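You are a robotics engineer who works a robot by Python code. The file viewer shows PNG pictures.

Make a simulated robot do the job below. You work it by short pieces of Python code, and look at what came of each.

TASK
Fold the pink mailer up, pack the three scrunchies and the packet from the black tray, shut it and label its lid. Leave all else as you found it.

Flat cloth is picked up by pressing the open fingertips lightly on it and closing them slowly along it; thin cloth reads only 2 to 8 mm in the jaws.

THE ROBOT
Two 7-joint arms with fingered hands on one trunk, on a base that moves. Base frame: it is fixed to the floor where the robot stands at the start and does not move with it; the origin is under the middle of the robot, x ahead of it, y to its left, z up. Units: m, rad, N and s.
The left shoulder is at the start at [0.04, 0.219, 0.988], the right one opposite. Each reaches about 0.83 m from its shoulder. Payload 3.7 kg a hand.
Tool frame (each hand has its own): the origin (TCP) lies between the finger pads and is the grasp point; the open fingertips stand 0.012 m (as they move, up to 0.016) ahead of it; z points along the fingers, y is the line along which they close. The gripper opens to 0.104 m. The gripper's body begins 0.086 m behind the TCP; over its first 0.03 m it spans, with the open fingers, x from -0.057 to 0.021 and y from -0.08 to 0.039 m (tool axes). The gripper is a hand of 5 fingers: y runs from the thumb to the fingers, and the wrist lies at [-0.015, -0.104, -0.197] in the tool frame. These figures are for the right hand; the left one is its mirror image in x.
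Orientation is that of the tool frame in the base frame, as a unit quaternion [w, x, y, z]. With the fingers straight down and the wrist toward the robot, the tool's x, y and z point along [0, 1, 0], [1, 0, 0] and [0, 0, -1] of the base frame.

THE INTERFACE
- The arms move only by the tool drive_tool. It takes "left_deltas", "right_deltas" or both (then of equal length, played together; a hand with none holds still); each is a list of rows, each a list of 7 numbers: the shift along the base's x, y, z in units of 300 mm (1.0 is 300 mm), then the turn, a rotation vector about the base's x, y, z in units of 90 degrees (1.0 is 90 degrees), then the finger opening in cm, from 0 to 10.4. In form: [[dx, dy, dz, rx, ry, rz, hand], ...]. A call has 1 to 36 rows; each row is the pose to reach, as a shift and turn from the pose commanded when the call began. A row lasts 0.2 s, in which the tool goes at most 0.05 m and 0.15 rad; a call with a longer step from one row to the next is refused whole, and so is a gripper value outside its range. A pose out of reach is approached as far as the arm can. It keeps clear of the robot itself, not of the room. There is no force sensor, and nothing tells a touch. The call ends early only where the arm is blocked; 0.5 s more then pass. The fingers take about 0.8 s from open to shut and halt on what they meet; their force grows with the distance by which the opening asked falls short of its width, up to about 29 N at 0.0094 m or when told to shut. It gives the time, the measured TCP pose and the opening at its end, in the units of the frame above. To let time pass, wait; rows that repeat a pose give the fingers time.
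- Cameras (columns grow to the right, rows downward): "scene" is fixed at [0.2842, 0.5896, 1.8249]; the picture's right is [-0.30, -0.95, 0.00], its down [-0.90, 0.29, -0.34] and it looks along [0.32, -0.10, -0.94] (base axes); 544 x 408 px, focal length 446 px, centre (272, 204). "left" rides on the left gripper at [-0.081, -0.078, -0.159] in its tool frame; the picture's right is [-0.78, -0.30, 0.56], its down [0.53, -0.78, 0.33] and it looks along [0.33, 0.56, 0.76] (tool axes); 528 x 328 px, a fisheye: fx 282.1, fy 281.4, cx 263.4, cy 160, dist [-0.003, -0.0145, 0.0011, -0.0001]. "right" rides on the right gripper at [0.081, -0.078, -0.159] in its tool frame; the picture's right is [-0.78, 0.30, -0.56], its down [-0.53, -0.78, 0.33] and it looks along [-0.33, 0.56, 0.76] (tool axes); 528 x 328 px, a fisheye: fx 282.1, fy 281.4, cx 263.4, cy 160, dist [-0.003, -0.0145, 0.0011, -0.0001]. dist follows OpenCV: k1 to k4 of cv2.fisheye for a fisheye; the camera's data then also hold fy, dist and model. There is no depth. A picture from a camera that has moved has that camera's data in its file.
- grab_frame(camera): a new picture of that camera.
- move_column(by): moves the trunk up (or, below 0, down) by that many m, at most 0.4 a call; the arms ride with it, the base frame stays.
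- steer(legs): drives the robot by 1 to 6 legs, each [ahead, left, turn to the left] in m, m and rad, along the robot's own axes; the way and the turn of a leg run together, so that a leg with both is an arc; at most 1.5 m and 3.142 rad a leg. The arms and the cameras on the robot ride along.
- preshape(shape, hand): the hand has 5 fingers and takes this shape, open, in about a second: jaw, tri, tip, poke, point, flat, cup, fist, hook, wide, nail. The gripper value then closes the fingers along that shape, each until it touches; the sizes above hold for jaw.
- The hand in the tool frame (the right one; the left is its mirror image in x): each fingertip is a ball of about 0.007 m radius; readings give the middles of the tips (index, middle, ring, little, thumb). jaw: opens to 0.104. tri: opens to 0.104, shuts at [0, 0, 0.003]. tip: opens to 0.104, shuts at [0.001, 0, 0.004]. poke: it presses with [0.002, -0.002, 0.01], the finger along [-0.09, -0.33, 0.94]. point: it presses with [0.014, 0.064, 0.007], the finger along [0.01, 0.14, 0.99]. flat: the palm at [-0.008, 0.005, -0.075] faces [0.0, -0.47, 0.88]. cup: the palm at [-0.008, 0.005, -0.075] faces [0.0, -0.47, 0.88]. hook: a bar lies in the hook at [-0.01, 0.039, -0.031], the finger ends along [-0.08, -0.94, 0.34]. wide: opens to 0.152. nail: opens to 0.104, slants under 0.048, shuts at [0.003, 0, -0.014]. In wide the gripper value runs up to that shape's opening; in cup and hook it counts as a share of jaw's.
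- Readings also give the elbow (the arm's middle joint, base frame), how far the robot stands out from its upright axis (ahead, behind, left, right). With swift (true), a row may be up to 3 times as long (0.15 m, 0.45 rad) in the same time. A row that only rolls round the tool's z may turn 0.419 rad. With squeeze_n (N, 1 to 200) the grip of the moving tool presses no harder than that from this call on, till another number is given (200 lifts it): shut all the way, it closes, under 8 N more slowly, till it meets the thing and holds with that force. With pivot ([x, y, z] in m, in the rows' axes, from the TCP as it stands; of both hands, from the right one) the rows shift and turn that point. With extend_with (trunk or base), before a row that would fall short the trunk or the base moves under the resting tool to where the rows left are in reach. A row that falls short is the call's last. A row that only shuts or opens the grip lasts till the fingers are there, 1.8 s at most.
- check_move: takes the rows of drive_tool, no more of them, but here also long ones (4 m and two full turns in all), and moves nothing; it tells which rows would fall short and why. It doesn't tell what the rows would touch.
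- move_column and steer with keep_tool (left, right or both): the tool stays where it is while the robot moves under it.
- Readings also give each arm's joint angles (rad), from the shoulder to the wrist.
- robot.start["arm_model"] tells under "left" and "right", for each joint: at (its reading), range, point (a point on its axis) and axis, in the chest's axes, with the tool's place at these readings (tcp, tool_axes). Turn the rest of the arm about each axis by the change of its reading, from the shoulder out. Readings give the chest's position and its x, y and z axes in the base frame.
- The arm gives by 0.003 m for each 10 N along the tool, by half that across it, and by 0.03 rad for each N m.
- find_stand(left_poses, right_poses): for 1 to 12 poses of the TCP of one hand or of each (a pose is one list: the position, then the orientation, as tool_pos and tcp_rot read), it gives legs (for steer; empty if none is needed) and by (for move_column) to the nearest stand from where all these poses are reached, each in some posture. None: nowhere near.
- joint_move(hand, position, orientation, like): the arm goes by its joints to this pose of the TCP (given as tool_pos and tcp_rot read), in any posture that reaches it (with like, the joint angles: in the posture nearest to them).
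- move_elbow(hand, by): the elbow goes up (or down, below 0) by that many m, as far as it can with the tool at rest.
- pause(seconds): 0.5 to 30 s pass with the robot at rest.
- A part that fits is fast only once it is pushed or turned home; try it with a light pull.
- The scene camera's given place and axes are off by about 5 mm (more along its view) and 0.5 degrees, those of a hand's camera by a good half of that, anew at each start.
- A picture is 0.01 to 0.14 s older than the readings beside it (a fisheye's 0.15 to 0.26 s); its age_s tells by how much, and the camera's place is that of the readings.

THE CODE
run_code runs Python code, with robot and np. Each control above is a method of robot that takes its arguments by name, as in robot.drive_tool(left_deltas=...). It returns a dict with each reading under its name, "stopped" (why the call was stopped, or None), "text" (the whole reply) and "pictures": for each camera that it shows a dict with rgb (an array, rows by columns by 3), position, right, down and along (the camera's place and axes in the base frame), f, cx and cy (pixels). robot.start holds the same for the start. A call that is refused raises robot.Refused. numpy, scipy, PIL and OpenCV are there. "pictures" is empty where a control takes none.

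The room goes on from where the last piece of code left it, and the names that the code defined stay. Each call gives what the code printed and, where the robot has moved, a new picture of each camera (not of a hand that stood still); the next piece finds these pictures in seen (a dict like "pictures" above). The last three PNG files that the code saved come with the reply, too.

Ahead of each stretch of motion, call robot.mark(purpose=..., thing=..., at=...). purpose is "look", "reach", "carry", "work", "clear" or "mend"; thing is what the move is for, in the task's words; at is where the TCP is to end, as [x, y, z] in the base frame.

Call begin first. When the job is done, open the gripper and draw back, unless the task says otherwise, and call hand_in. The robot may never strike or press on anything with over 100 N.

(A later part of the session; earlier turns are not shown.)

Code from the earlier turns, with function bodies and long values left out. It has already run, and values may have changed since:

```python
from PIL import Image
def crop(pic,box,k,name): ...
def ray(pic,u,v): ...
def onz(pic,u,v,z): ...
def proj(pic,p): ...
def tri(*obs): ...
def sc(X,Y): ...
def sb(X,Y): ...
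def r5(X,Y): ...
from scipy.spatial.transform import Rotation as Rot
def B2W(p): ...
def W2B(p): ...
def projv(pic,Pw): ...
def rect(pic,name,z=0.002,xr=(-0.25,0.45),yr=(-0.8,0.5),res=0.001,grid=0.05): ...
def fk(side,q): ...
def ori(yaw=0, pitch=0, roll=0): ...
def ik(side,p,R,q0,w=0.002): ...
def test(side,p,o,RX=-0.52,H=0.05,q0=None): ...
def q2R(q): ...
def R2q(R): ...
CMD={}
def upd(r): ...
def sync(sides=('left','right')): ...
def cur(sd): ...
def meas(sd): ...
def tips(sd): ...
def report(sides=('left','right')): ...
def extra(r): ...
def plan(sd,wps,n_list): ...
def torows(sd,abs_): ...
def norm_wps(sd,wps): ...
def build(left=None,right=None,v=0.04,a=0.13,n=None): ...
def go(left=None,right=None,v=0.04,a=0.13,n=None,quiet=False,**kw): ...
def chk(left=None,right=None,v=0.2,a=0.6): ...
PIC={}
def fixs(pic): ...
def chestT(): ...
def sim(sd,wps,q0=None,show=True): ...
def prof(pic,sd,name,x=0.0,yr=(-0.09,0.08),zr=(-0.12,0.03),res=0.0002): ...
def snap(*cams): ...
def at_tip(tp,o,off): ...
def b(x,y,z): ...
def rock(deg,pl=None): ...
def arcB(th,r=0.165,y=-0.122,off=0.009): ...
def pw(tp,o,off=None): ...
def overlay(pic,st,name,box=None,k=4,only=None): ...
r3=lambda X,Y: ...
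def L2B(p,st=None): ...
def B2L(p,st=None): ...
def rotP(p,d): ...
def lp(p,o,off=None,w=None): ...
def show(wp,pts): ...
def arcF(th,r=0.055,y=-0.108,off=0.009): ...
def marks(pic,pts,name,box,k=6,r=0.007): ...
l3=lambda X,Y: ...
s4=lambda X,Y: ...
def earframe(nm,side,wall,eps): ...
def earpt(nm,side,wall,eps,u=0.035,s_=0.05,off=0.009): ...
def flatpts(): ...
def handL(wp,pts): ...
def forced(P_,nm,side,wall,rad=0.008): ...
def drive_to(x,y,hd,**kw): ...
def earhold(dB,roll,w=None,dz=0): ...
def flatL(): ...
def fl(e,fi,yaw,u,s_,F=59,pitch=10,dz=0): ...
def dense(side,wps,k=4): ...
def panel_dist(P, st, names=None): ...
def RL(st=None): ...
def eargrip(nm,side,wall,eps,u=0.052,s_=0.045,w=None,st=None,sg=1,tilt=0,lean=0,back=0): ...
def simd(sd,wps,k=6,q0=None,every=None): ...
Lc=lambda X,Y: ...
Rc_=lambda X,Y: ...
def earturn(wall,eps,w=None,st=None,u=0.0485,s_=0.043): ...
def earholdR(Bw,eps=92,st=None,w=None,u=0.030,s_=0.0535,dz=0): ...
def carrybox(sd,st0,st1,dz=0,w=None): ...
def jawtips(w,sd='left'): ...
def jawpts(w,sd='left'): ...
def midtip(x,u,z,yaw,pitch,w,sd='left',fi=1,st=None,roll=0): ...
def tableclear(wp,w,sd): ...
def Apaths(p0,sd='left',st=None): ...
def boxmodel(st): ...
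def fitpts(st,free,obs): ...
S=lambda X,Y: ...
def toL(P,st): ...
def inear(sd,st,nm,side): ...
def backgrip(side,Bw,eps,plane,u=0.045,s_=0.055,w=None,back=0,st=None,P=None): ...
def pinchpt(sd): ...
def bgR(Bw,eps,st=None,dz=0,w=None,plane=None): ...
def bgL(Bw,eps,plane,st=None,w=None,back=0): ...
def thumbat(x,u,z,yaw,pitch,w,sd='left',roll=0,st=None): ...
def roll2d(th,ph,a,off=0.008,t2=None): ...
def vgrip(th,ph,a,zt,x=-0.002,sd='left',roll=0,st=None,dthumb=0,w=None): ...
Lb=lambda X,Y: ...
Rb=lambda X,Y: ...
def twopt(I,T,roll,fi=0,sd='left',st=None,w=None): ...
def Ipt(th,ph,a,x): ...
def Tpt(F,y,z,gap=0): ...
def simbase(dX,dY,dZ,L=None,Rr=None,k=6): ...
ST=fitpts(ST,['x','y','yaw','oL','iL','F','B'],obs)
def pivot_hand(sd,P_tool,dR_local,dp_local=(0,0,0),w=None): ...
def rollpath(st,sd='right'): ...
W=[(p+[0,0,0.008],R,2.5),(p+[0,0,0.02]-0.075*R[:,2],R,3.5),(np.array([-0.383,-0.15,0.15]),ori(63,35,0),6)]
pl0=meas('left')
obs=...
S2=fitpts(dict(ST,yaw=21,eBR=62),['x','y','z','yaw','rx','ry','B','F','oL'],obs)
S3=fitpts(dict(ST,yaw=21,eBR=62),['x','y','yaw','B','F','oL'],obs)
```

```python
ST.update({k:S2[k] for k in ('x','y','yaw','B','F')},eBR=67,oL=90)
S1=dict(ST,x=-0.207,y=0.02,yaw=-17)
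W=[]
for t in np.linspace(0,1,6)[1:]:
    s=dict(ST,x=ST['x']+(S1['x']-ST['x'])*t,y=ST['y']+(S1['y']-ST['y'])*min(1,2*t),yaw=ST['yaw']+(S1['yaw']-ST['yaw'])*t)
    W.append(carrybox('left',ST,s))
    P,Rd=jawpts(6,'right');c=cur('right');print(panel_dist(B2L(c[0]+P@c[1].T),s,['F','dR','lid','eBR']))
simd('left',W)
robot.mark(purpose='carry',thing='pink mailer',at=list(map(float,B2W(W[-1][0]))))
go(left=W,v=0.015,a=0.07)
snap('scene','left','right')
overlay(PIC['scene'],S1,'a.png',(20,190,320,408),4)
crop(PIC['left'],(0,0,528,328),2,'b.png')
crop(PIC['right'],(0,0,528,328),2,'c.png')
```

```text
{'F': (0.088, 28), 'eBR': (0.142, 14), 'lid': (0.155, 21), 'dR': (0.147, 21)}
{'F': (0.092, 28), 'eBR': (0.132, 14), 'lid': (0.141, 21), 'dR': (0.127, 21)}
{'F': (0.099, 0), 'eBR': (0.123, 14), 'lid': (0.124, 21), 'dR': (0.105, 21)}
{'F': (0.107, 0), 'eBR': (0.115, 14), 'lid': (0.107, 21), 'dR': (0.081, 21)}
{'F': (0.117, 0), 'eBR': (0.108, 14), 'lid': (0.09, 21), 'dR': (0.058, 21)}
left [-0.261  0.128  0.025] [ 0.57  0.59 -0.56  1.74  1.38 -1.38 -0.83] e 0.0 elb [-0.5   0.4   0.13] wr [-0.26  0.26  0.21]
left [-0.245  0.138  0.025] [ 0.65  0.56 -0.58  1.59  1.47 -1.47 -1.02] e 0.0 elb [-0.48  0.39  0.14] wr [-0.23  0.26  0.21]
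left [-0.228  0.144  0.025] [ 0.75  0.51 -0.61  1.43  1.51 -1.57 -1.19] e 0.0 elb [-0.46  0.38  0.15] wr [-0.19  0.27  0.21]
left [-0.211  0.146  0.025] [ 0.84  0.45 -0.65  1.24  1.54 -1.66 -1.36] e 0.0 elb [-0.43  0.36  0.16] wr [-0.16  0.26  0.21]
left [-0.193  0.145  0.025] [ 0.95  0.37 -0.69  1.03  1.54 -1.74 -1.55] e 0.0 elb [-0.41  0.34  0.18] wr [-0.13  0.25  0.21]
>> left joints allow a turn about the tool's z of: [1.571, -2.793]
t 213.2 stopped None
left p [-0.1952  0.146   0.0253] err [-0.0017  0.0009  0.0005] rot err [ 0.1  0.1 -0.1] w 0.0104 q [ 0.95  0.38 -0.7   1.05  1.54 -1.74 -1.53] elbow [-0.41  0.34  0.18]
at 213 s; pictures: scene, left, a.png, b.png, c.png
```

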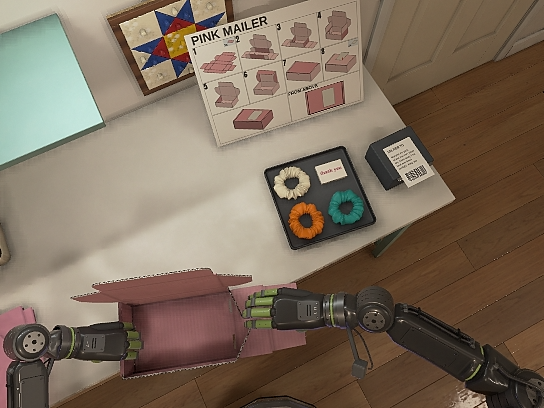

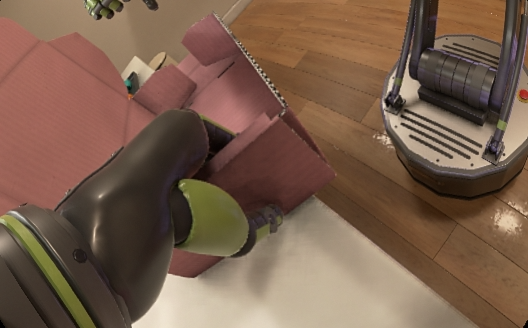

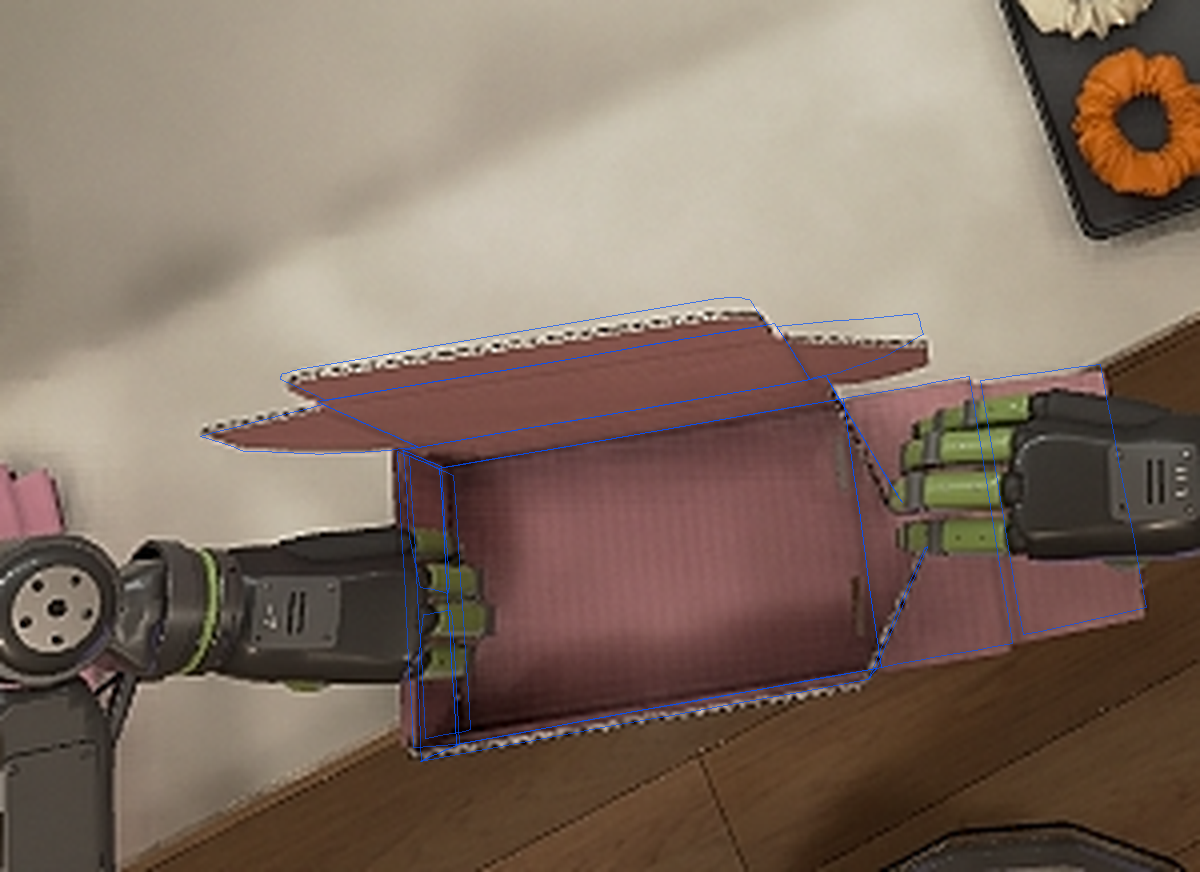

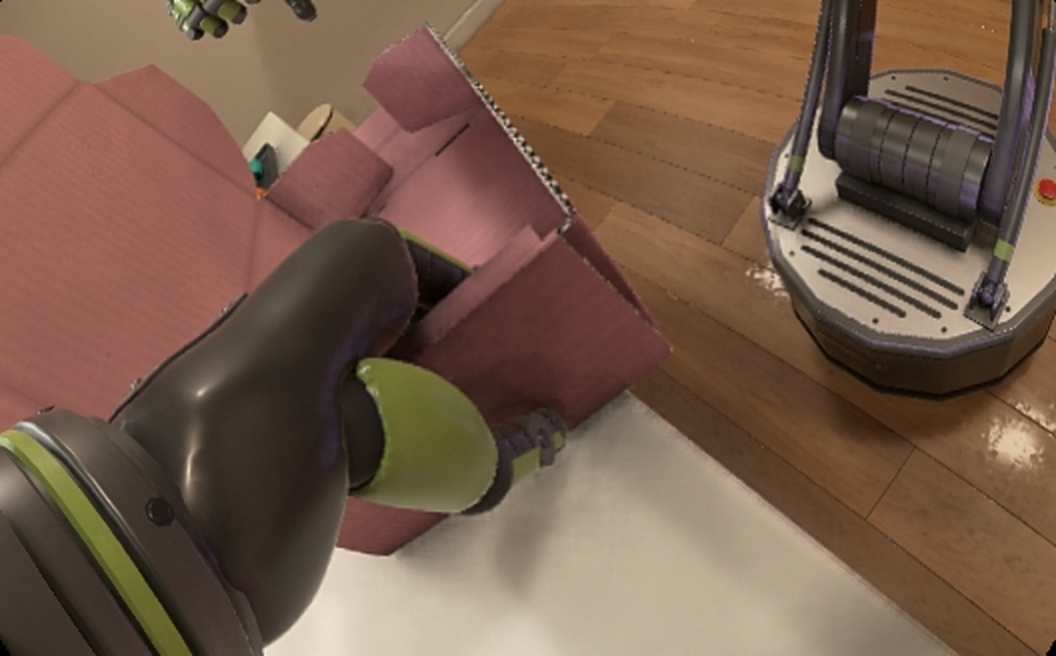

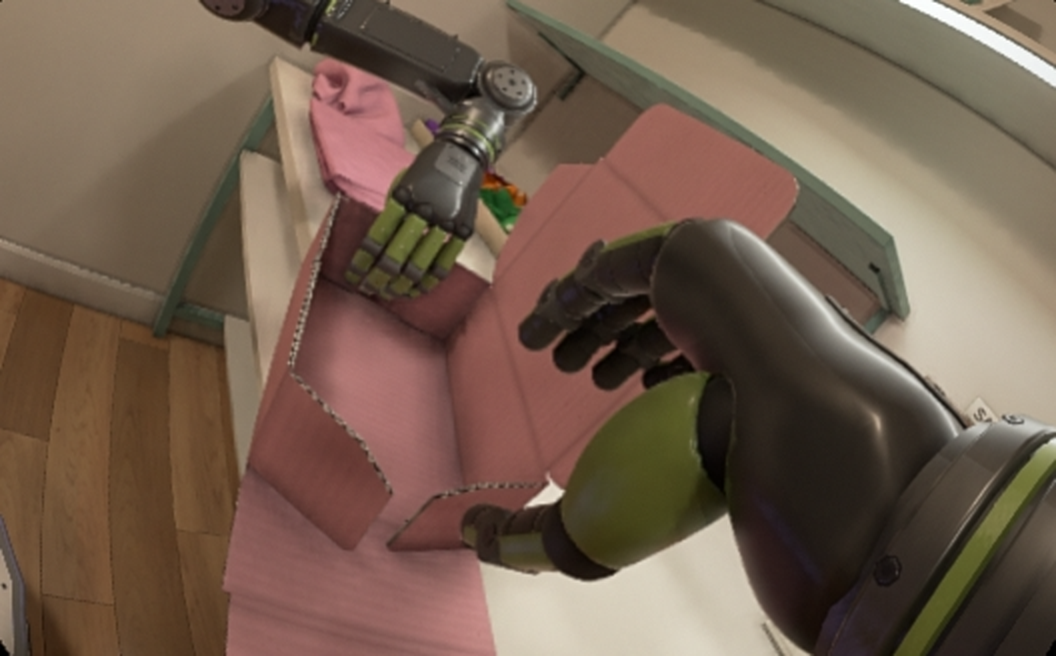

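```python
ST.update(x=S1['x'],y=S1['y'],yaw=S1['yaw'])
before={k:dict(v) for k,v in PIC.items()}
p,R,_=cur('left')
robot.mark(purpose='work',thing='left inner wall of the pink mailer',at=list(map(float,B2W(p+[0,0,-0.016]))))
go(left=[(p+[0,0,-0.016],R,0)],v=0.005)
snap('scene','left','right')
def pair(cam,box,k,name,b=None):
    b=b or before
    A=[Image.fromarray(q[cam]['rgb']).crop(box).resize(((box[2]-box[0])*k,(box[3]-box[1])*k),Image.LANCZOS) for q in (b,PIC)]
    im=Image.new('RGB',(A[0].width*2+6,A[0].height));im.paste(A[0],(0,0));im.paste(A[1],(A[0].width+6,0));im.save(name)
pair('right',(145,85,260,185),6,'a.png')
pair('left',(230,70,345,190),6,'b.png')
print(B2L(tips('left')).round(4))
```

```text
>> left joints allow a turn about the tool's z of: [1.396, -2.967]
t 214.4 stopped None
left p [-0.1936  0.1448  0.0209] err [-0.0002 -0.0003  0.0121] rot err [-0.5 -0.3 -0.1] w 0.0109 q [ 0.94  0.37 -0.7   1.02  1.54 -1.73 -1.56] elbow [-0.41  0.34  0.18]
[[-0.0317  0.1086  0.02  ]
 [-0.0162  0.1077  0.0205]
 [ 0.0019  0.1067  0.0235]
 [ 0.0168  0.1049  0.0354]
 [-0.0245  0.1264  0.0195]]
at 214 s; pictures: scene, left, a.png, b.png
```

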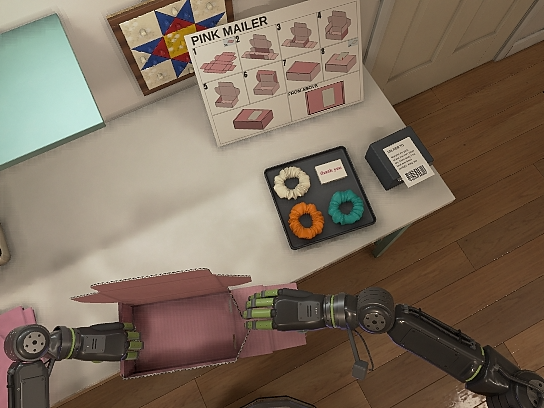

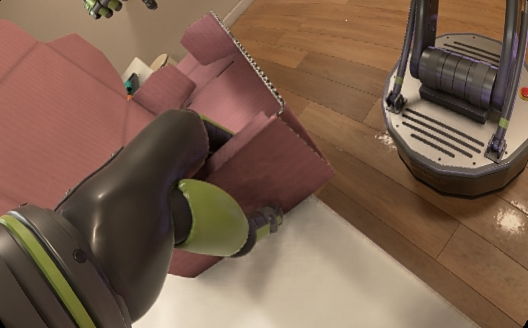

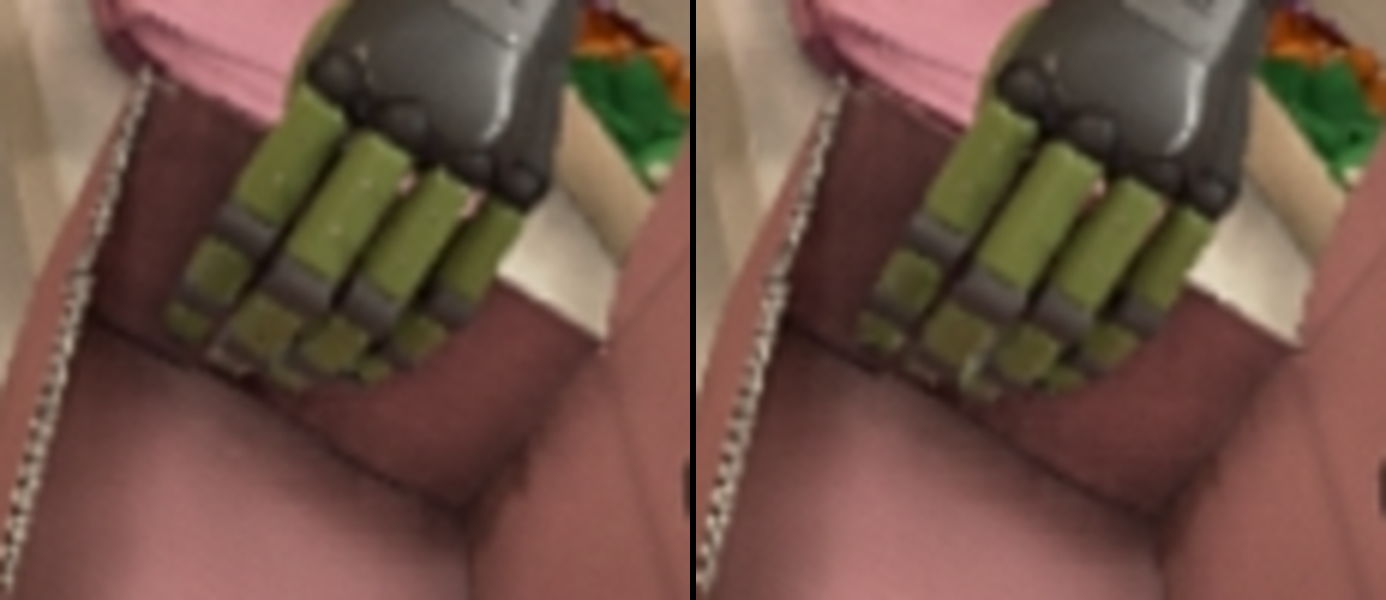

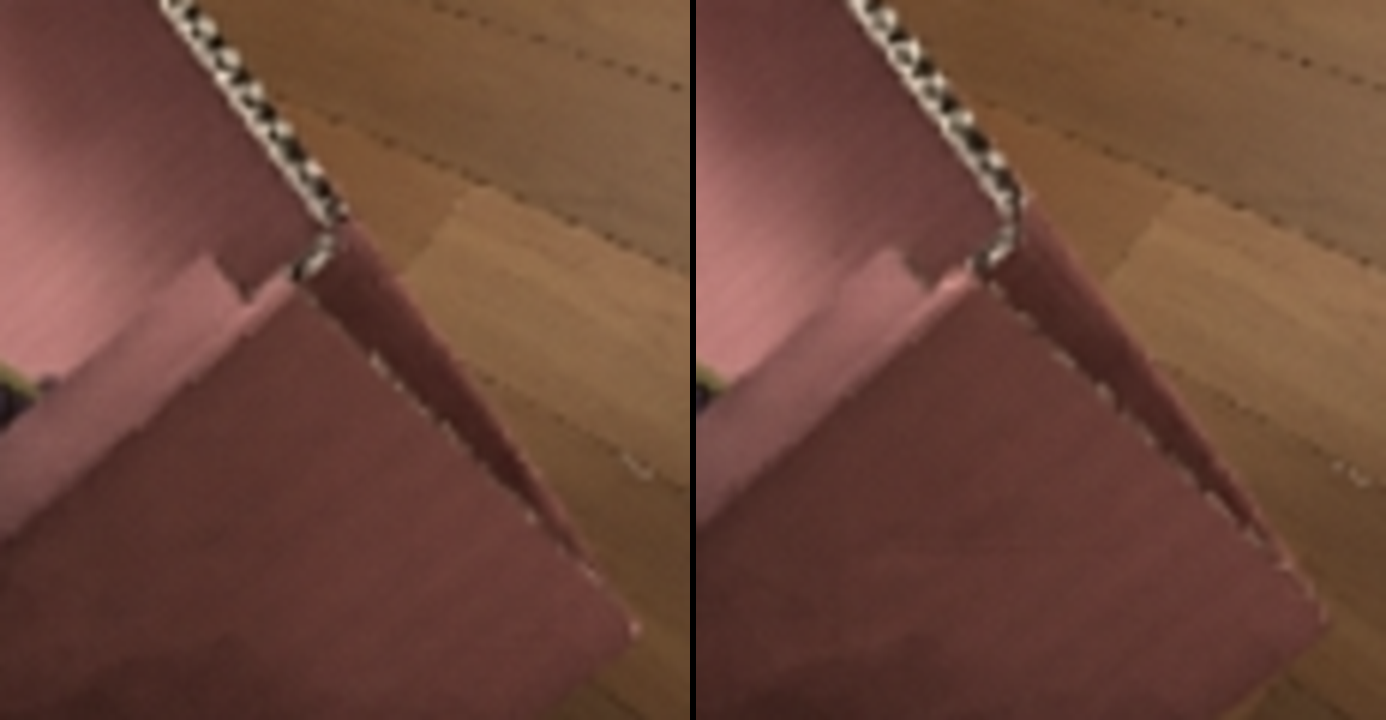

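```python
before={k:dict(v) for k,v in PIC.items()}
p,R,_=cur('left')
robot.mark(purpose='work',thing='left inner wall of the pink mailer (check that the tabs hold)',at=list(map(float,B2W(p+[0,0,0.012]))))
go(left=[(p+[0,0,0.0115],R,0),(p+[0,0,0.0125],R,3.2)],v=0.01,n=[2,3])
snap('scene','left','right')
pair('right',(145,85,260,185),6,'a.png')
pair('left',(230,70,345,190),6,'b.png')
pair('scene',(100,280,190,390),7,'c.png')
print(B2L(tips('left')).round(4))
```

```text
>> left joints allow a turn about the tool's z of: [1.571, -2.793]
t 216.3 stopped None
left p [-0.1936  0.1446  0.0207] err [-0.0001 -0.0005 -0.0006] rot err [-0.2  0.1  0.1] w 0.0332 q [ 0.94  0.37 -0.7   1.04  1.53 -1.74 -1.54] elbow [-0.41  0.34  0.18]
[[-0.0333  0.1018  0.021 ]
 [-0.0158  0.0979  0.0205]
 [-0.0008  0.0968  0.0239]
 [ 0.0141  0.0949  0.0369]
 [-0.0206  0.1455  0.015 ]]
at 216 s; pictures: scene, left, a.png, b.png, c.png
```

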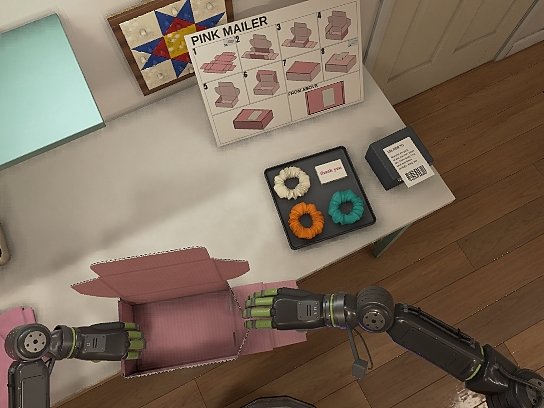

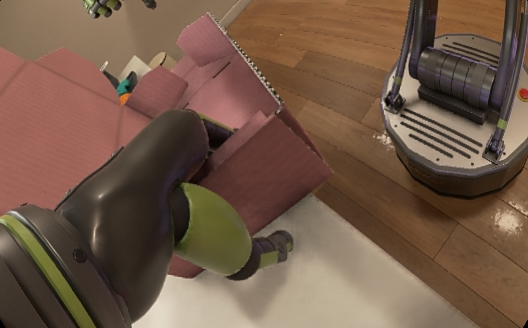

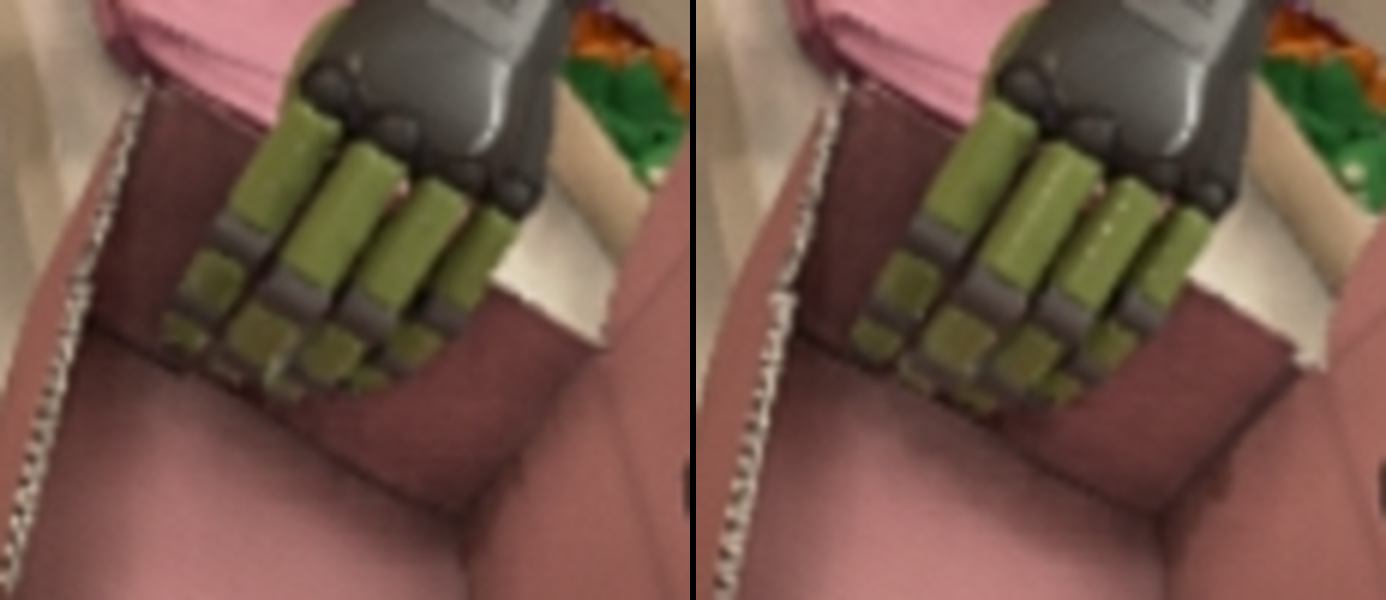

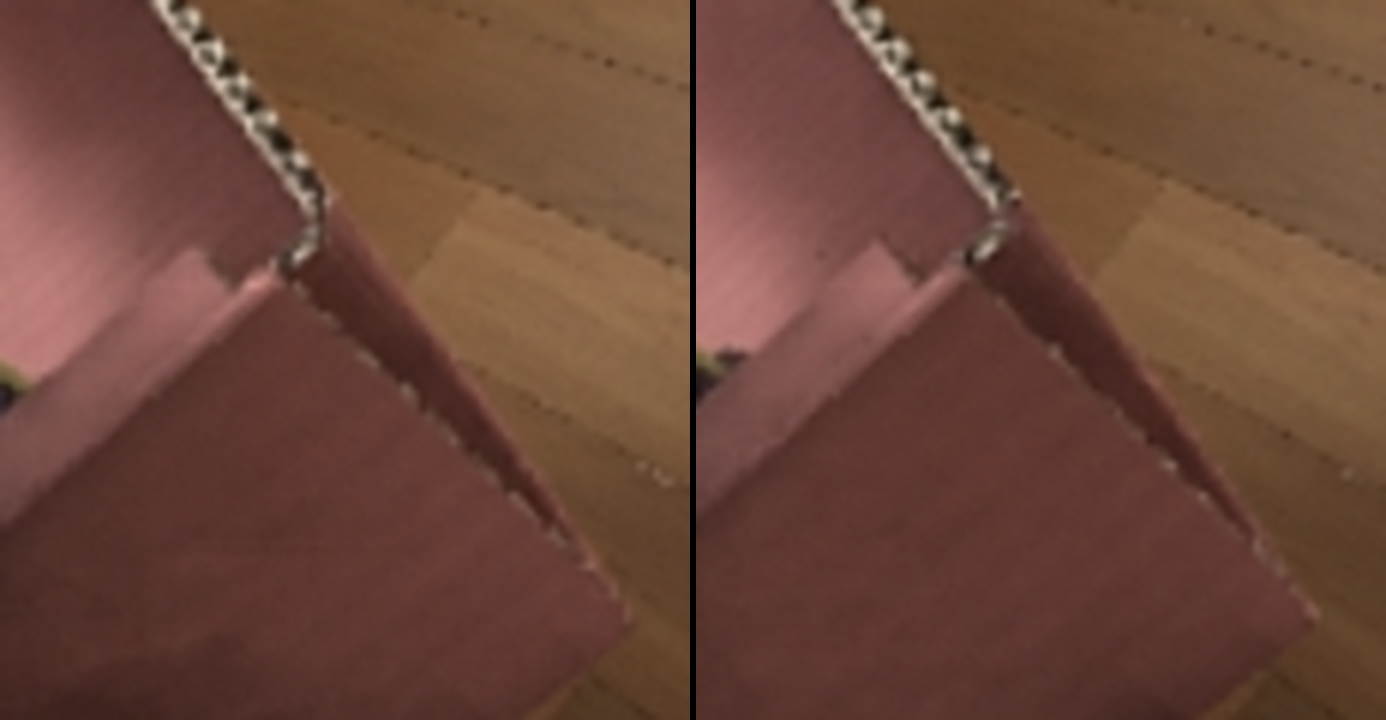

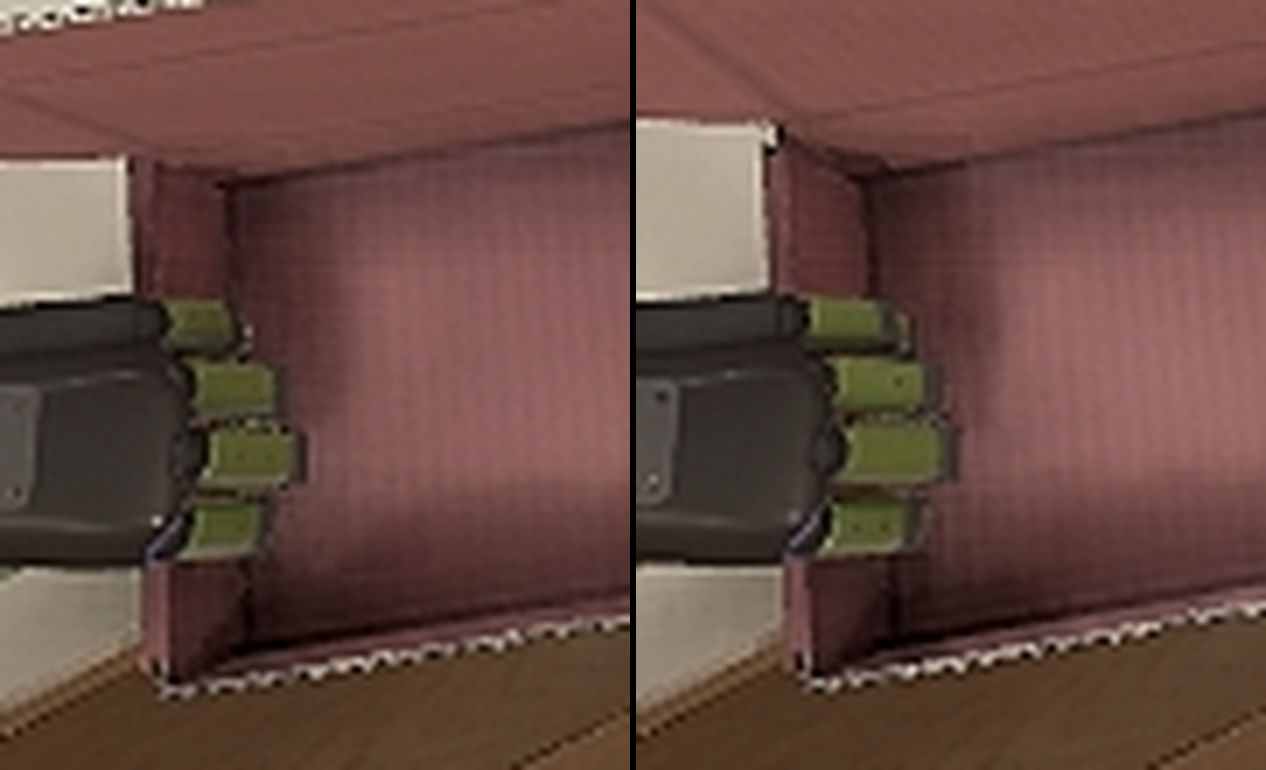

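```python
crop(PIC['scene'],(20,190,320,408),4,'a.png')
crop(PIC['left'],(110,0,290,130),6,'b.png')
crop(PIC['right'],(100,170,300,328),6,'c.png')
```

```text
at 216 s; pictures: a.png, b.png, c.png
```

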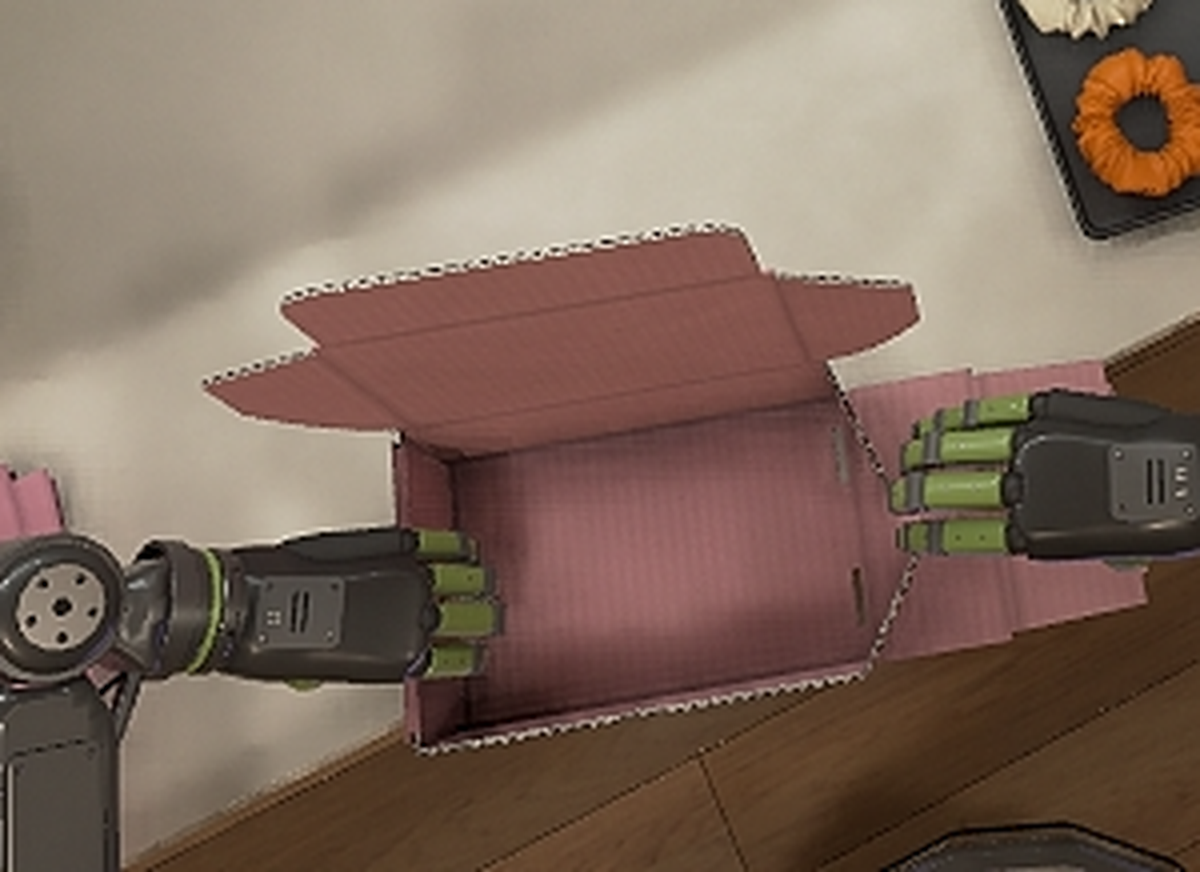

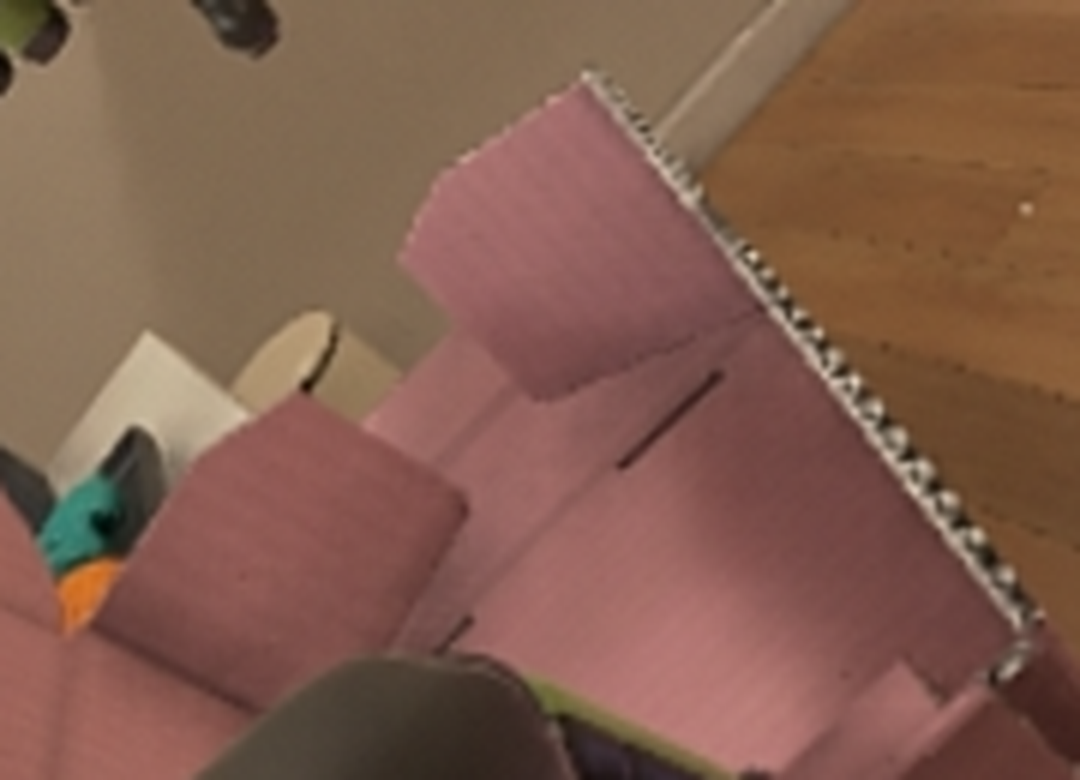

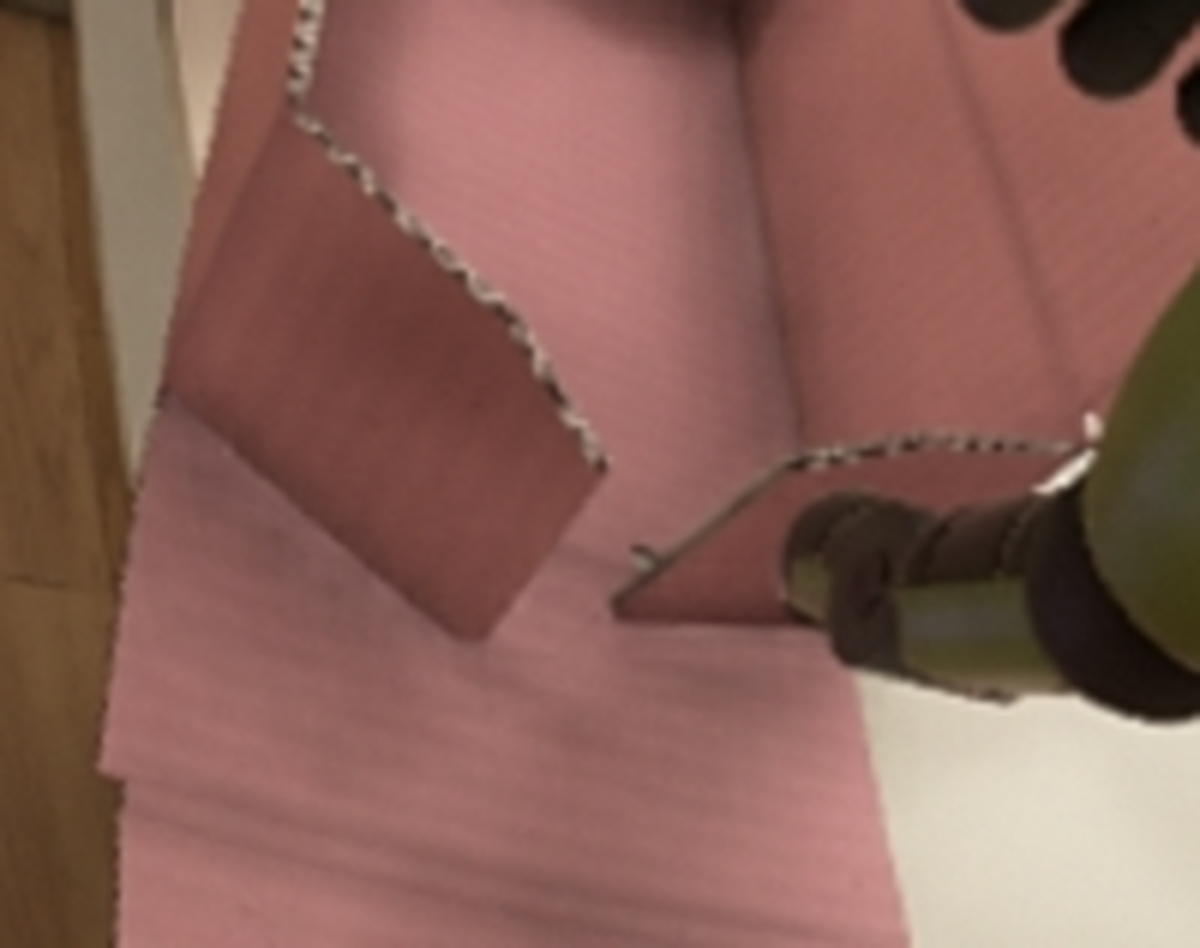

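```python
Lz=lambda X,Y:(PIC['left'],110+X/6-0.5,Y/6-0.5)
Rz=lambda X,Y:(PIC['right'],100+X/6-0.5,170+Y/6-0.5)
obs=[(*S(1103,361),'iR',2),(*S(1146,600),'iR',3),(*S(970,369),'oR',2),(*S(1012,640),'oR',3),(*S(203,385),'dL',4),(*S(418,750),'F',2),(*S(868,675),'F',3),(*S(828,360),'B',3),(*S(400,430),'B',2),
(*Lz(590,72),'F',3),(*Lz(1030,620),'F',2),(*Lz(400,260),'eFR',3),(*Lz(302,392),'eBR',3),(*Rz(100,772),'oR',3),(*Rz(166,385),'F',0),(*Rz(295,108),'F',3),(*Rz(605,468),'eFR',3),(*Rz(790,462),'eBR',3)]
S2=fitpts(ST,['x','y','yaw','B','F','eFR','eBR','oR'],obs)
ST.update(S2)
for a,b in [((538,402),(472,645)),((468,503),(612,612)),((400,260),(605,468)),((302,392),(790,462))]:
    p,e=tri(Lz(*a),Rz(*b));print(B2L(W2B(p)).round(4),e)
overlay(PIC['right'],ST,'c.png',(100,170,300,328),6)
```

```text
{'x': -0.205, 'y': 0.0181, 'yaw': -17.2132, 'B': 83.3584, 'F': 84.3542, 'eFR': 58.536, 'eBR': 71.7996, 'oR': -2.6986} res [-0.3  0.6  0.2  1.4  0.3  1.4  0.4 -0.   0.3  0.5  0.9  1.4  0.3  0.3 -0.3 -0.3  1.1 -0.  -0.6 -0.7  1.1  1.8 -0.1  0.2 -1.6 -0.1  0.8 -0.1 -0.1
  1.9  0.2 -0.   0.2  0.3 -0.5 -0. ]
[-0.0166 -0.1558  0.0116] [0.0009, 0.0009]
[ 0.0112 -0.1398  0.0132] [0.0003, 0.0003]
[-0.0213 -0.1544  0.064 ] [0.0, 0.0]
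[ 0.0148 -0.1393  0.0647] [0.0013, 0.0013]
at 216 s; pictures: c.png
```

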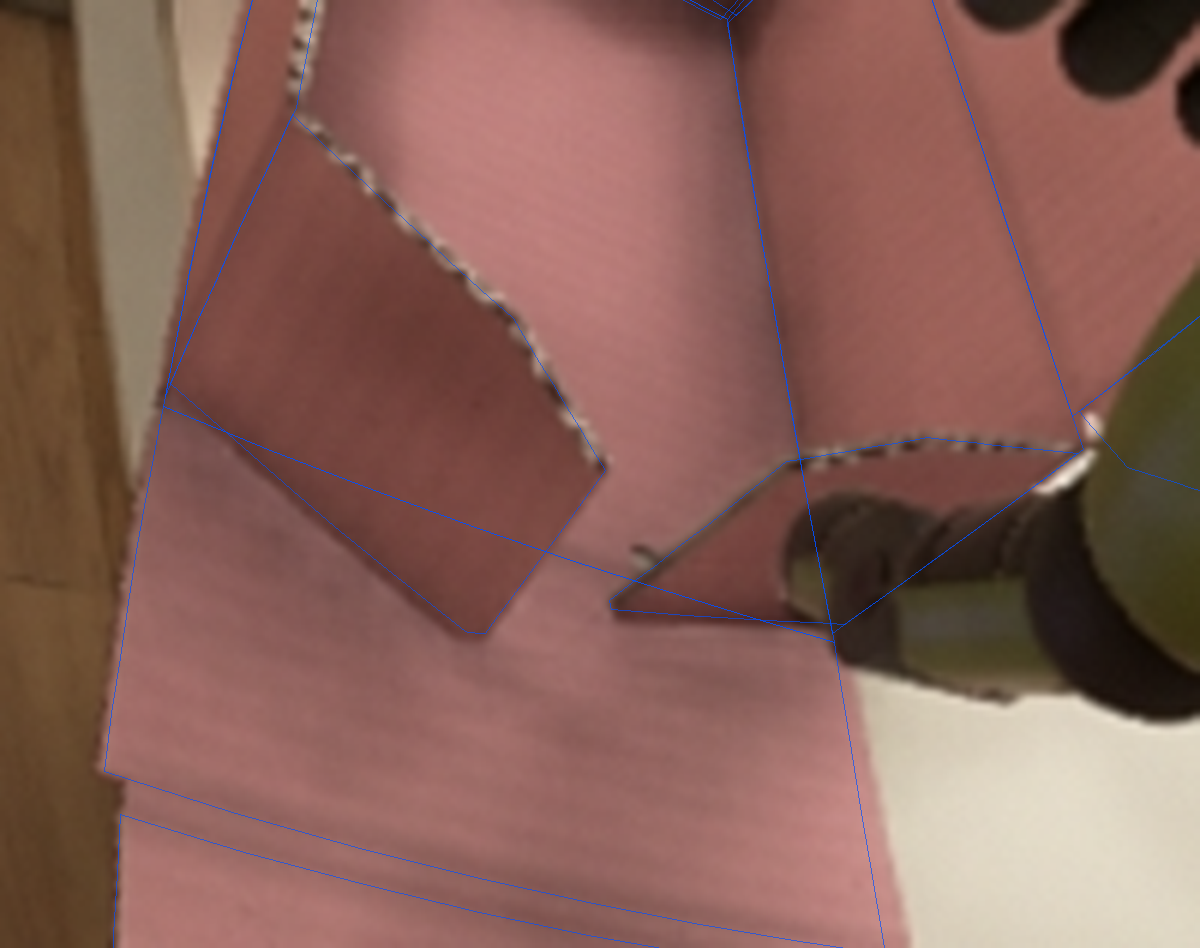

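```python
print([j['range'] for j in robot.start['arm_model']['left']['joints']] if 'joints' in robot.start['arm_model']['left'] else robot.start['arm_model']['left'].keys())
WL=[lp((-0.01,0.108,0.024),(-88,-2,0),w=8.5),lp((-0.01,0.108,0.010),(-88,-2,0),w=8.5)]
simd('left',WL)
P,Rd=jawpts(8.5,'left')
Q=handL(WL[1],P);print(Q[[0,7,14,21,28]].round(3));print(panel_dist(Q,ST,['iL','oL','F','B','lid']))
print(np.c_[jawpts(2,'right')[0].round(3),jawpts(2,'right')[1]])
```

```text
dict_keys(['at', 'range', 'point', 'axis', 'slides', 'tcp', 'tool_axes'])
left [-0.183  0.124  0.024] [ 0.94  0.36 -0.74  1.18  1.39 -1.62 -1.28] e 0.0 elb [-0.41  0.34  0.18] wr [-0.14  0.21  0.22]
left [-0.183  0.124  0.01 ] [ 0.92  0.36 -0.74  1.16  1.38 -1.6  -1.3 ] e 0.0 elb [-0.41  0.33  0.17] wr [-0.14  0.21  0.21]
[[-0.014  0.058  0.005]
 [ 0.003  0.059  0.004]
 [ 0.019  0.059  0.008]
 [ 0.034  0.061  0.026]
 [-0.012  0.159  0.009]]
{'F': (0.062, 0), 'B': (0.045, 21), 'lid': (0.049, 26), 'oL': (0.034, 32), 'iL': (0.032, 27)}
[[ 0.006  0.017  0.004  0.007]
 [ 0.006  0.025 -0.008  0.008]
 [ 0.007  0.032 -0.019  0.008]
 [ 0.007  0.04  -0.03   0.009]
 [ 0.007  0.048 -0.041  0.009]
 [ 0.008  0.039 -0.062  0.01 ]
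 [ 0.008  0.03  -0.083  0.011]
 [-0.011  0.017  0.004  0.007]
 [-0.011  0.025 -0.007  0.008]
 [-0.011  0.032 -0.018  0.008]
 [-0.011  0.04  -0.029  0.009]
 [-0.01   0.048 -0.041  0.009]
 [-0.01   0.04  -0.062  0.01 ]
 [-0.01   0.032 -0.083  0.011]
 [-0.028  0.018  0.     0.007]
 [-0.028  0.025 -0.01   0.008]
 [-0.028  0.033 -0.02   0.008]
 [-0.028  0.04  -0.03   0.009]
 [-0.028  0.048 -0.041  0.009]
 [-0.028  0.038 -0.062  0.01 ]
 [-0.028  0.028 -0.083  0.011]
 [-0.042  0.019 -0.013  0.007]
 [-0.043  0.024 -0.022  0.008]
 [-0.043  0.029 -0.031  0.008]
 [-0.043  0.035 -0.04   0.009]
 [-0.044  0.04  -0.049  0.009]
 [-0.044  0.03  -0.067  0.01 ]
 [-0.045  0.02  -0.085  0.011]
 [ 0.    -0.018  0.002  0.007]
 [ 0.002 -0.025 -0.014  0.009]
 [ 0.004 -0.031 -0.03   0.01 ]
 [ 0.006 -0.036 -0.052  0.014]
 [ 0.008 -0.042 -0.075  0.018]
 [-0.04  -0.01  -0.1    0.018]
 [-0.03  -0.045 -0.125  0.025]
 [-0.005 -0.05  -0.125  0.028]
 [-0.015 -0.075 -0.16   0.035]
 [-0.015 -0.104 -0.197  0.05 ]
 [ 0.081 -0.078 -0.159  0.022]]
at 216 s; pictures: none, as the robot has not moved
```

```python
mt=lambda *a,**k: midtip(*a,sd='right',**k)
WL=[lp((-0.01,0.108,0.023),(-88,-3,0),w=8.5),lp((-0.01,0.108,0.010),(-88,-3,0),w=8.5)]
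WR=[mt(-0.02,-0.062,0.10,-80,32,3),mt(-0.02,-0.056,0.05,-80,30,2),mt(-0.02,-0.016,0.05,-82,30,2),mt(-0.02,-0.04,0.05,-80,30,2)]
for w in WR:
    P,Rd=jawpts(w[2],'right');Q=handL(w,P);print(panel_dist(Q,ST,['eFR','eBR','oR','iR','dR','F']))
simd('right',WR)
robot.mark(purpose='work',thing='front right ear of the pink mailer',at=list(map(float,B2W(WR[2][0]))))
go(left=WL,right=WR,v=[0.03,0.02,0.012,0.005])
snap('scene','left','right')
print(B2L(tips('left')).round(4))
overlay(PIC['scene'],ST,'a.png',(20,190,320,408),4)
crop(PIC['left'],(0,0,528,328),2,'b.png')
crop(PIC['right'],(0,0,528,328),2,'c.png')
```

```text
{'F': (0.082, 0), 'eFR': (0.044, 0), 'eBR': (0.063, 14), 'dR': (0.086, 24), 'oR': (0.083, 28), 'iR': (0.081, 28)}
{'F': (0.071, 2), 'eFR': (0.02, 8), 'eBR': (0.043, 15), 'dR': (0.084, 25), 'oR': (0.038, 28), 'iR': (0.037, 28)}
{'F': (0.047, 0), 'eFR': (0.009, 0), 'eBR': (0.009, 21), 'dR': (0.076, 24), 'oR': (0.035, 28), 'iR': (0.052, 28)}
{'F': (0.06, 0), 'eFR': (0.004, 8), 'eBR': (0.029, 15), 'dR': (0.08, 25), 'oR': (0.036, 28), 'iR': (0.039, 28)}
right [-0.297 -0.163  0.092] [ 0.12  1.15 -0.35  2.07  1.98 -0.63 -0.98] e 0.0 elb [-0.63 -0.49  0.21] wr [-0.37 -0.34  0.2 ]
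right [-0.293 -0.153  0.045] [ 0.14  1.06 -0.45  2.    1.88 -0.62 -1.  ] e 0.0 elb [-0.62 -0.48  0.18] wr [-0.37 -0.33  0.16]
right [-0.281 -0.116  0.045] [ 0.28  0.96 -0.56  1.98  1.74 -0.65 -0.88] e 0.0 elb [-0.59 -0.46  0.16] wr [-0.35 -0.29  0.16]
right [-0.289 -0.138  0.045] [ 0.19  1.03 -0.5   2.    1.8  -0.61 -0.93] e 0.0 elb [-0.61 -0.47  0.18] wr [-0.36 -0.31  0.16]
>> left joints allow a turn about the tool's z of: [1.745, -2.967]
>> right joints allow a turn about the tool's z of: [0.175, -2.967]
t 220.4 stopped None
left p [-0.1844  0.1251  0.016 ] err [-0.0019  0.0009  0.006 ] rot err [-1.5 -0.2 -0.3] w 0.0838 q [ 0.93  0.36 -0.74  1.18  1.39 -1.61 -1.3 ] elbow [-0.41  0.34  0.17]
right p [-0.2892 -0.1369  0.045 ] err [-0.0005  0.0013  0.    ] rot err [ 0.2 -0.1  0.4] w 0.0195 q [ 0.19  1.02 -0.5   1.99  1.82 -0.62 -0.95] elbow [-0.61 -0.47  0.18]
[[-0.0153  0.0583  0.0107]
 [ 0.0005  0.0593  0.012 ]
 [ 0.0162  0.0592  0.0148]
 [ 0.0325  0.0608  0.0304]
 [-0.013   0.1591  0.0145]]
at 220 s; pictures: scene, right, left, a.png, b.png, c.png
```

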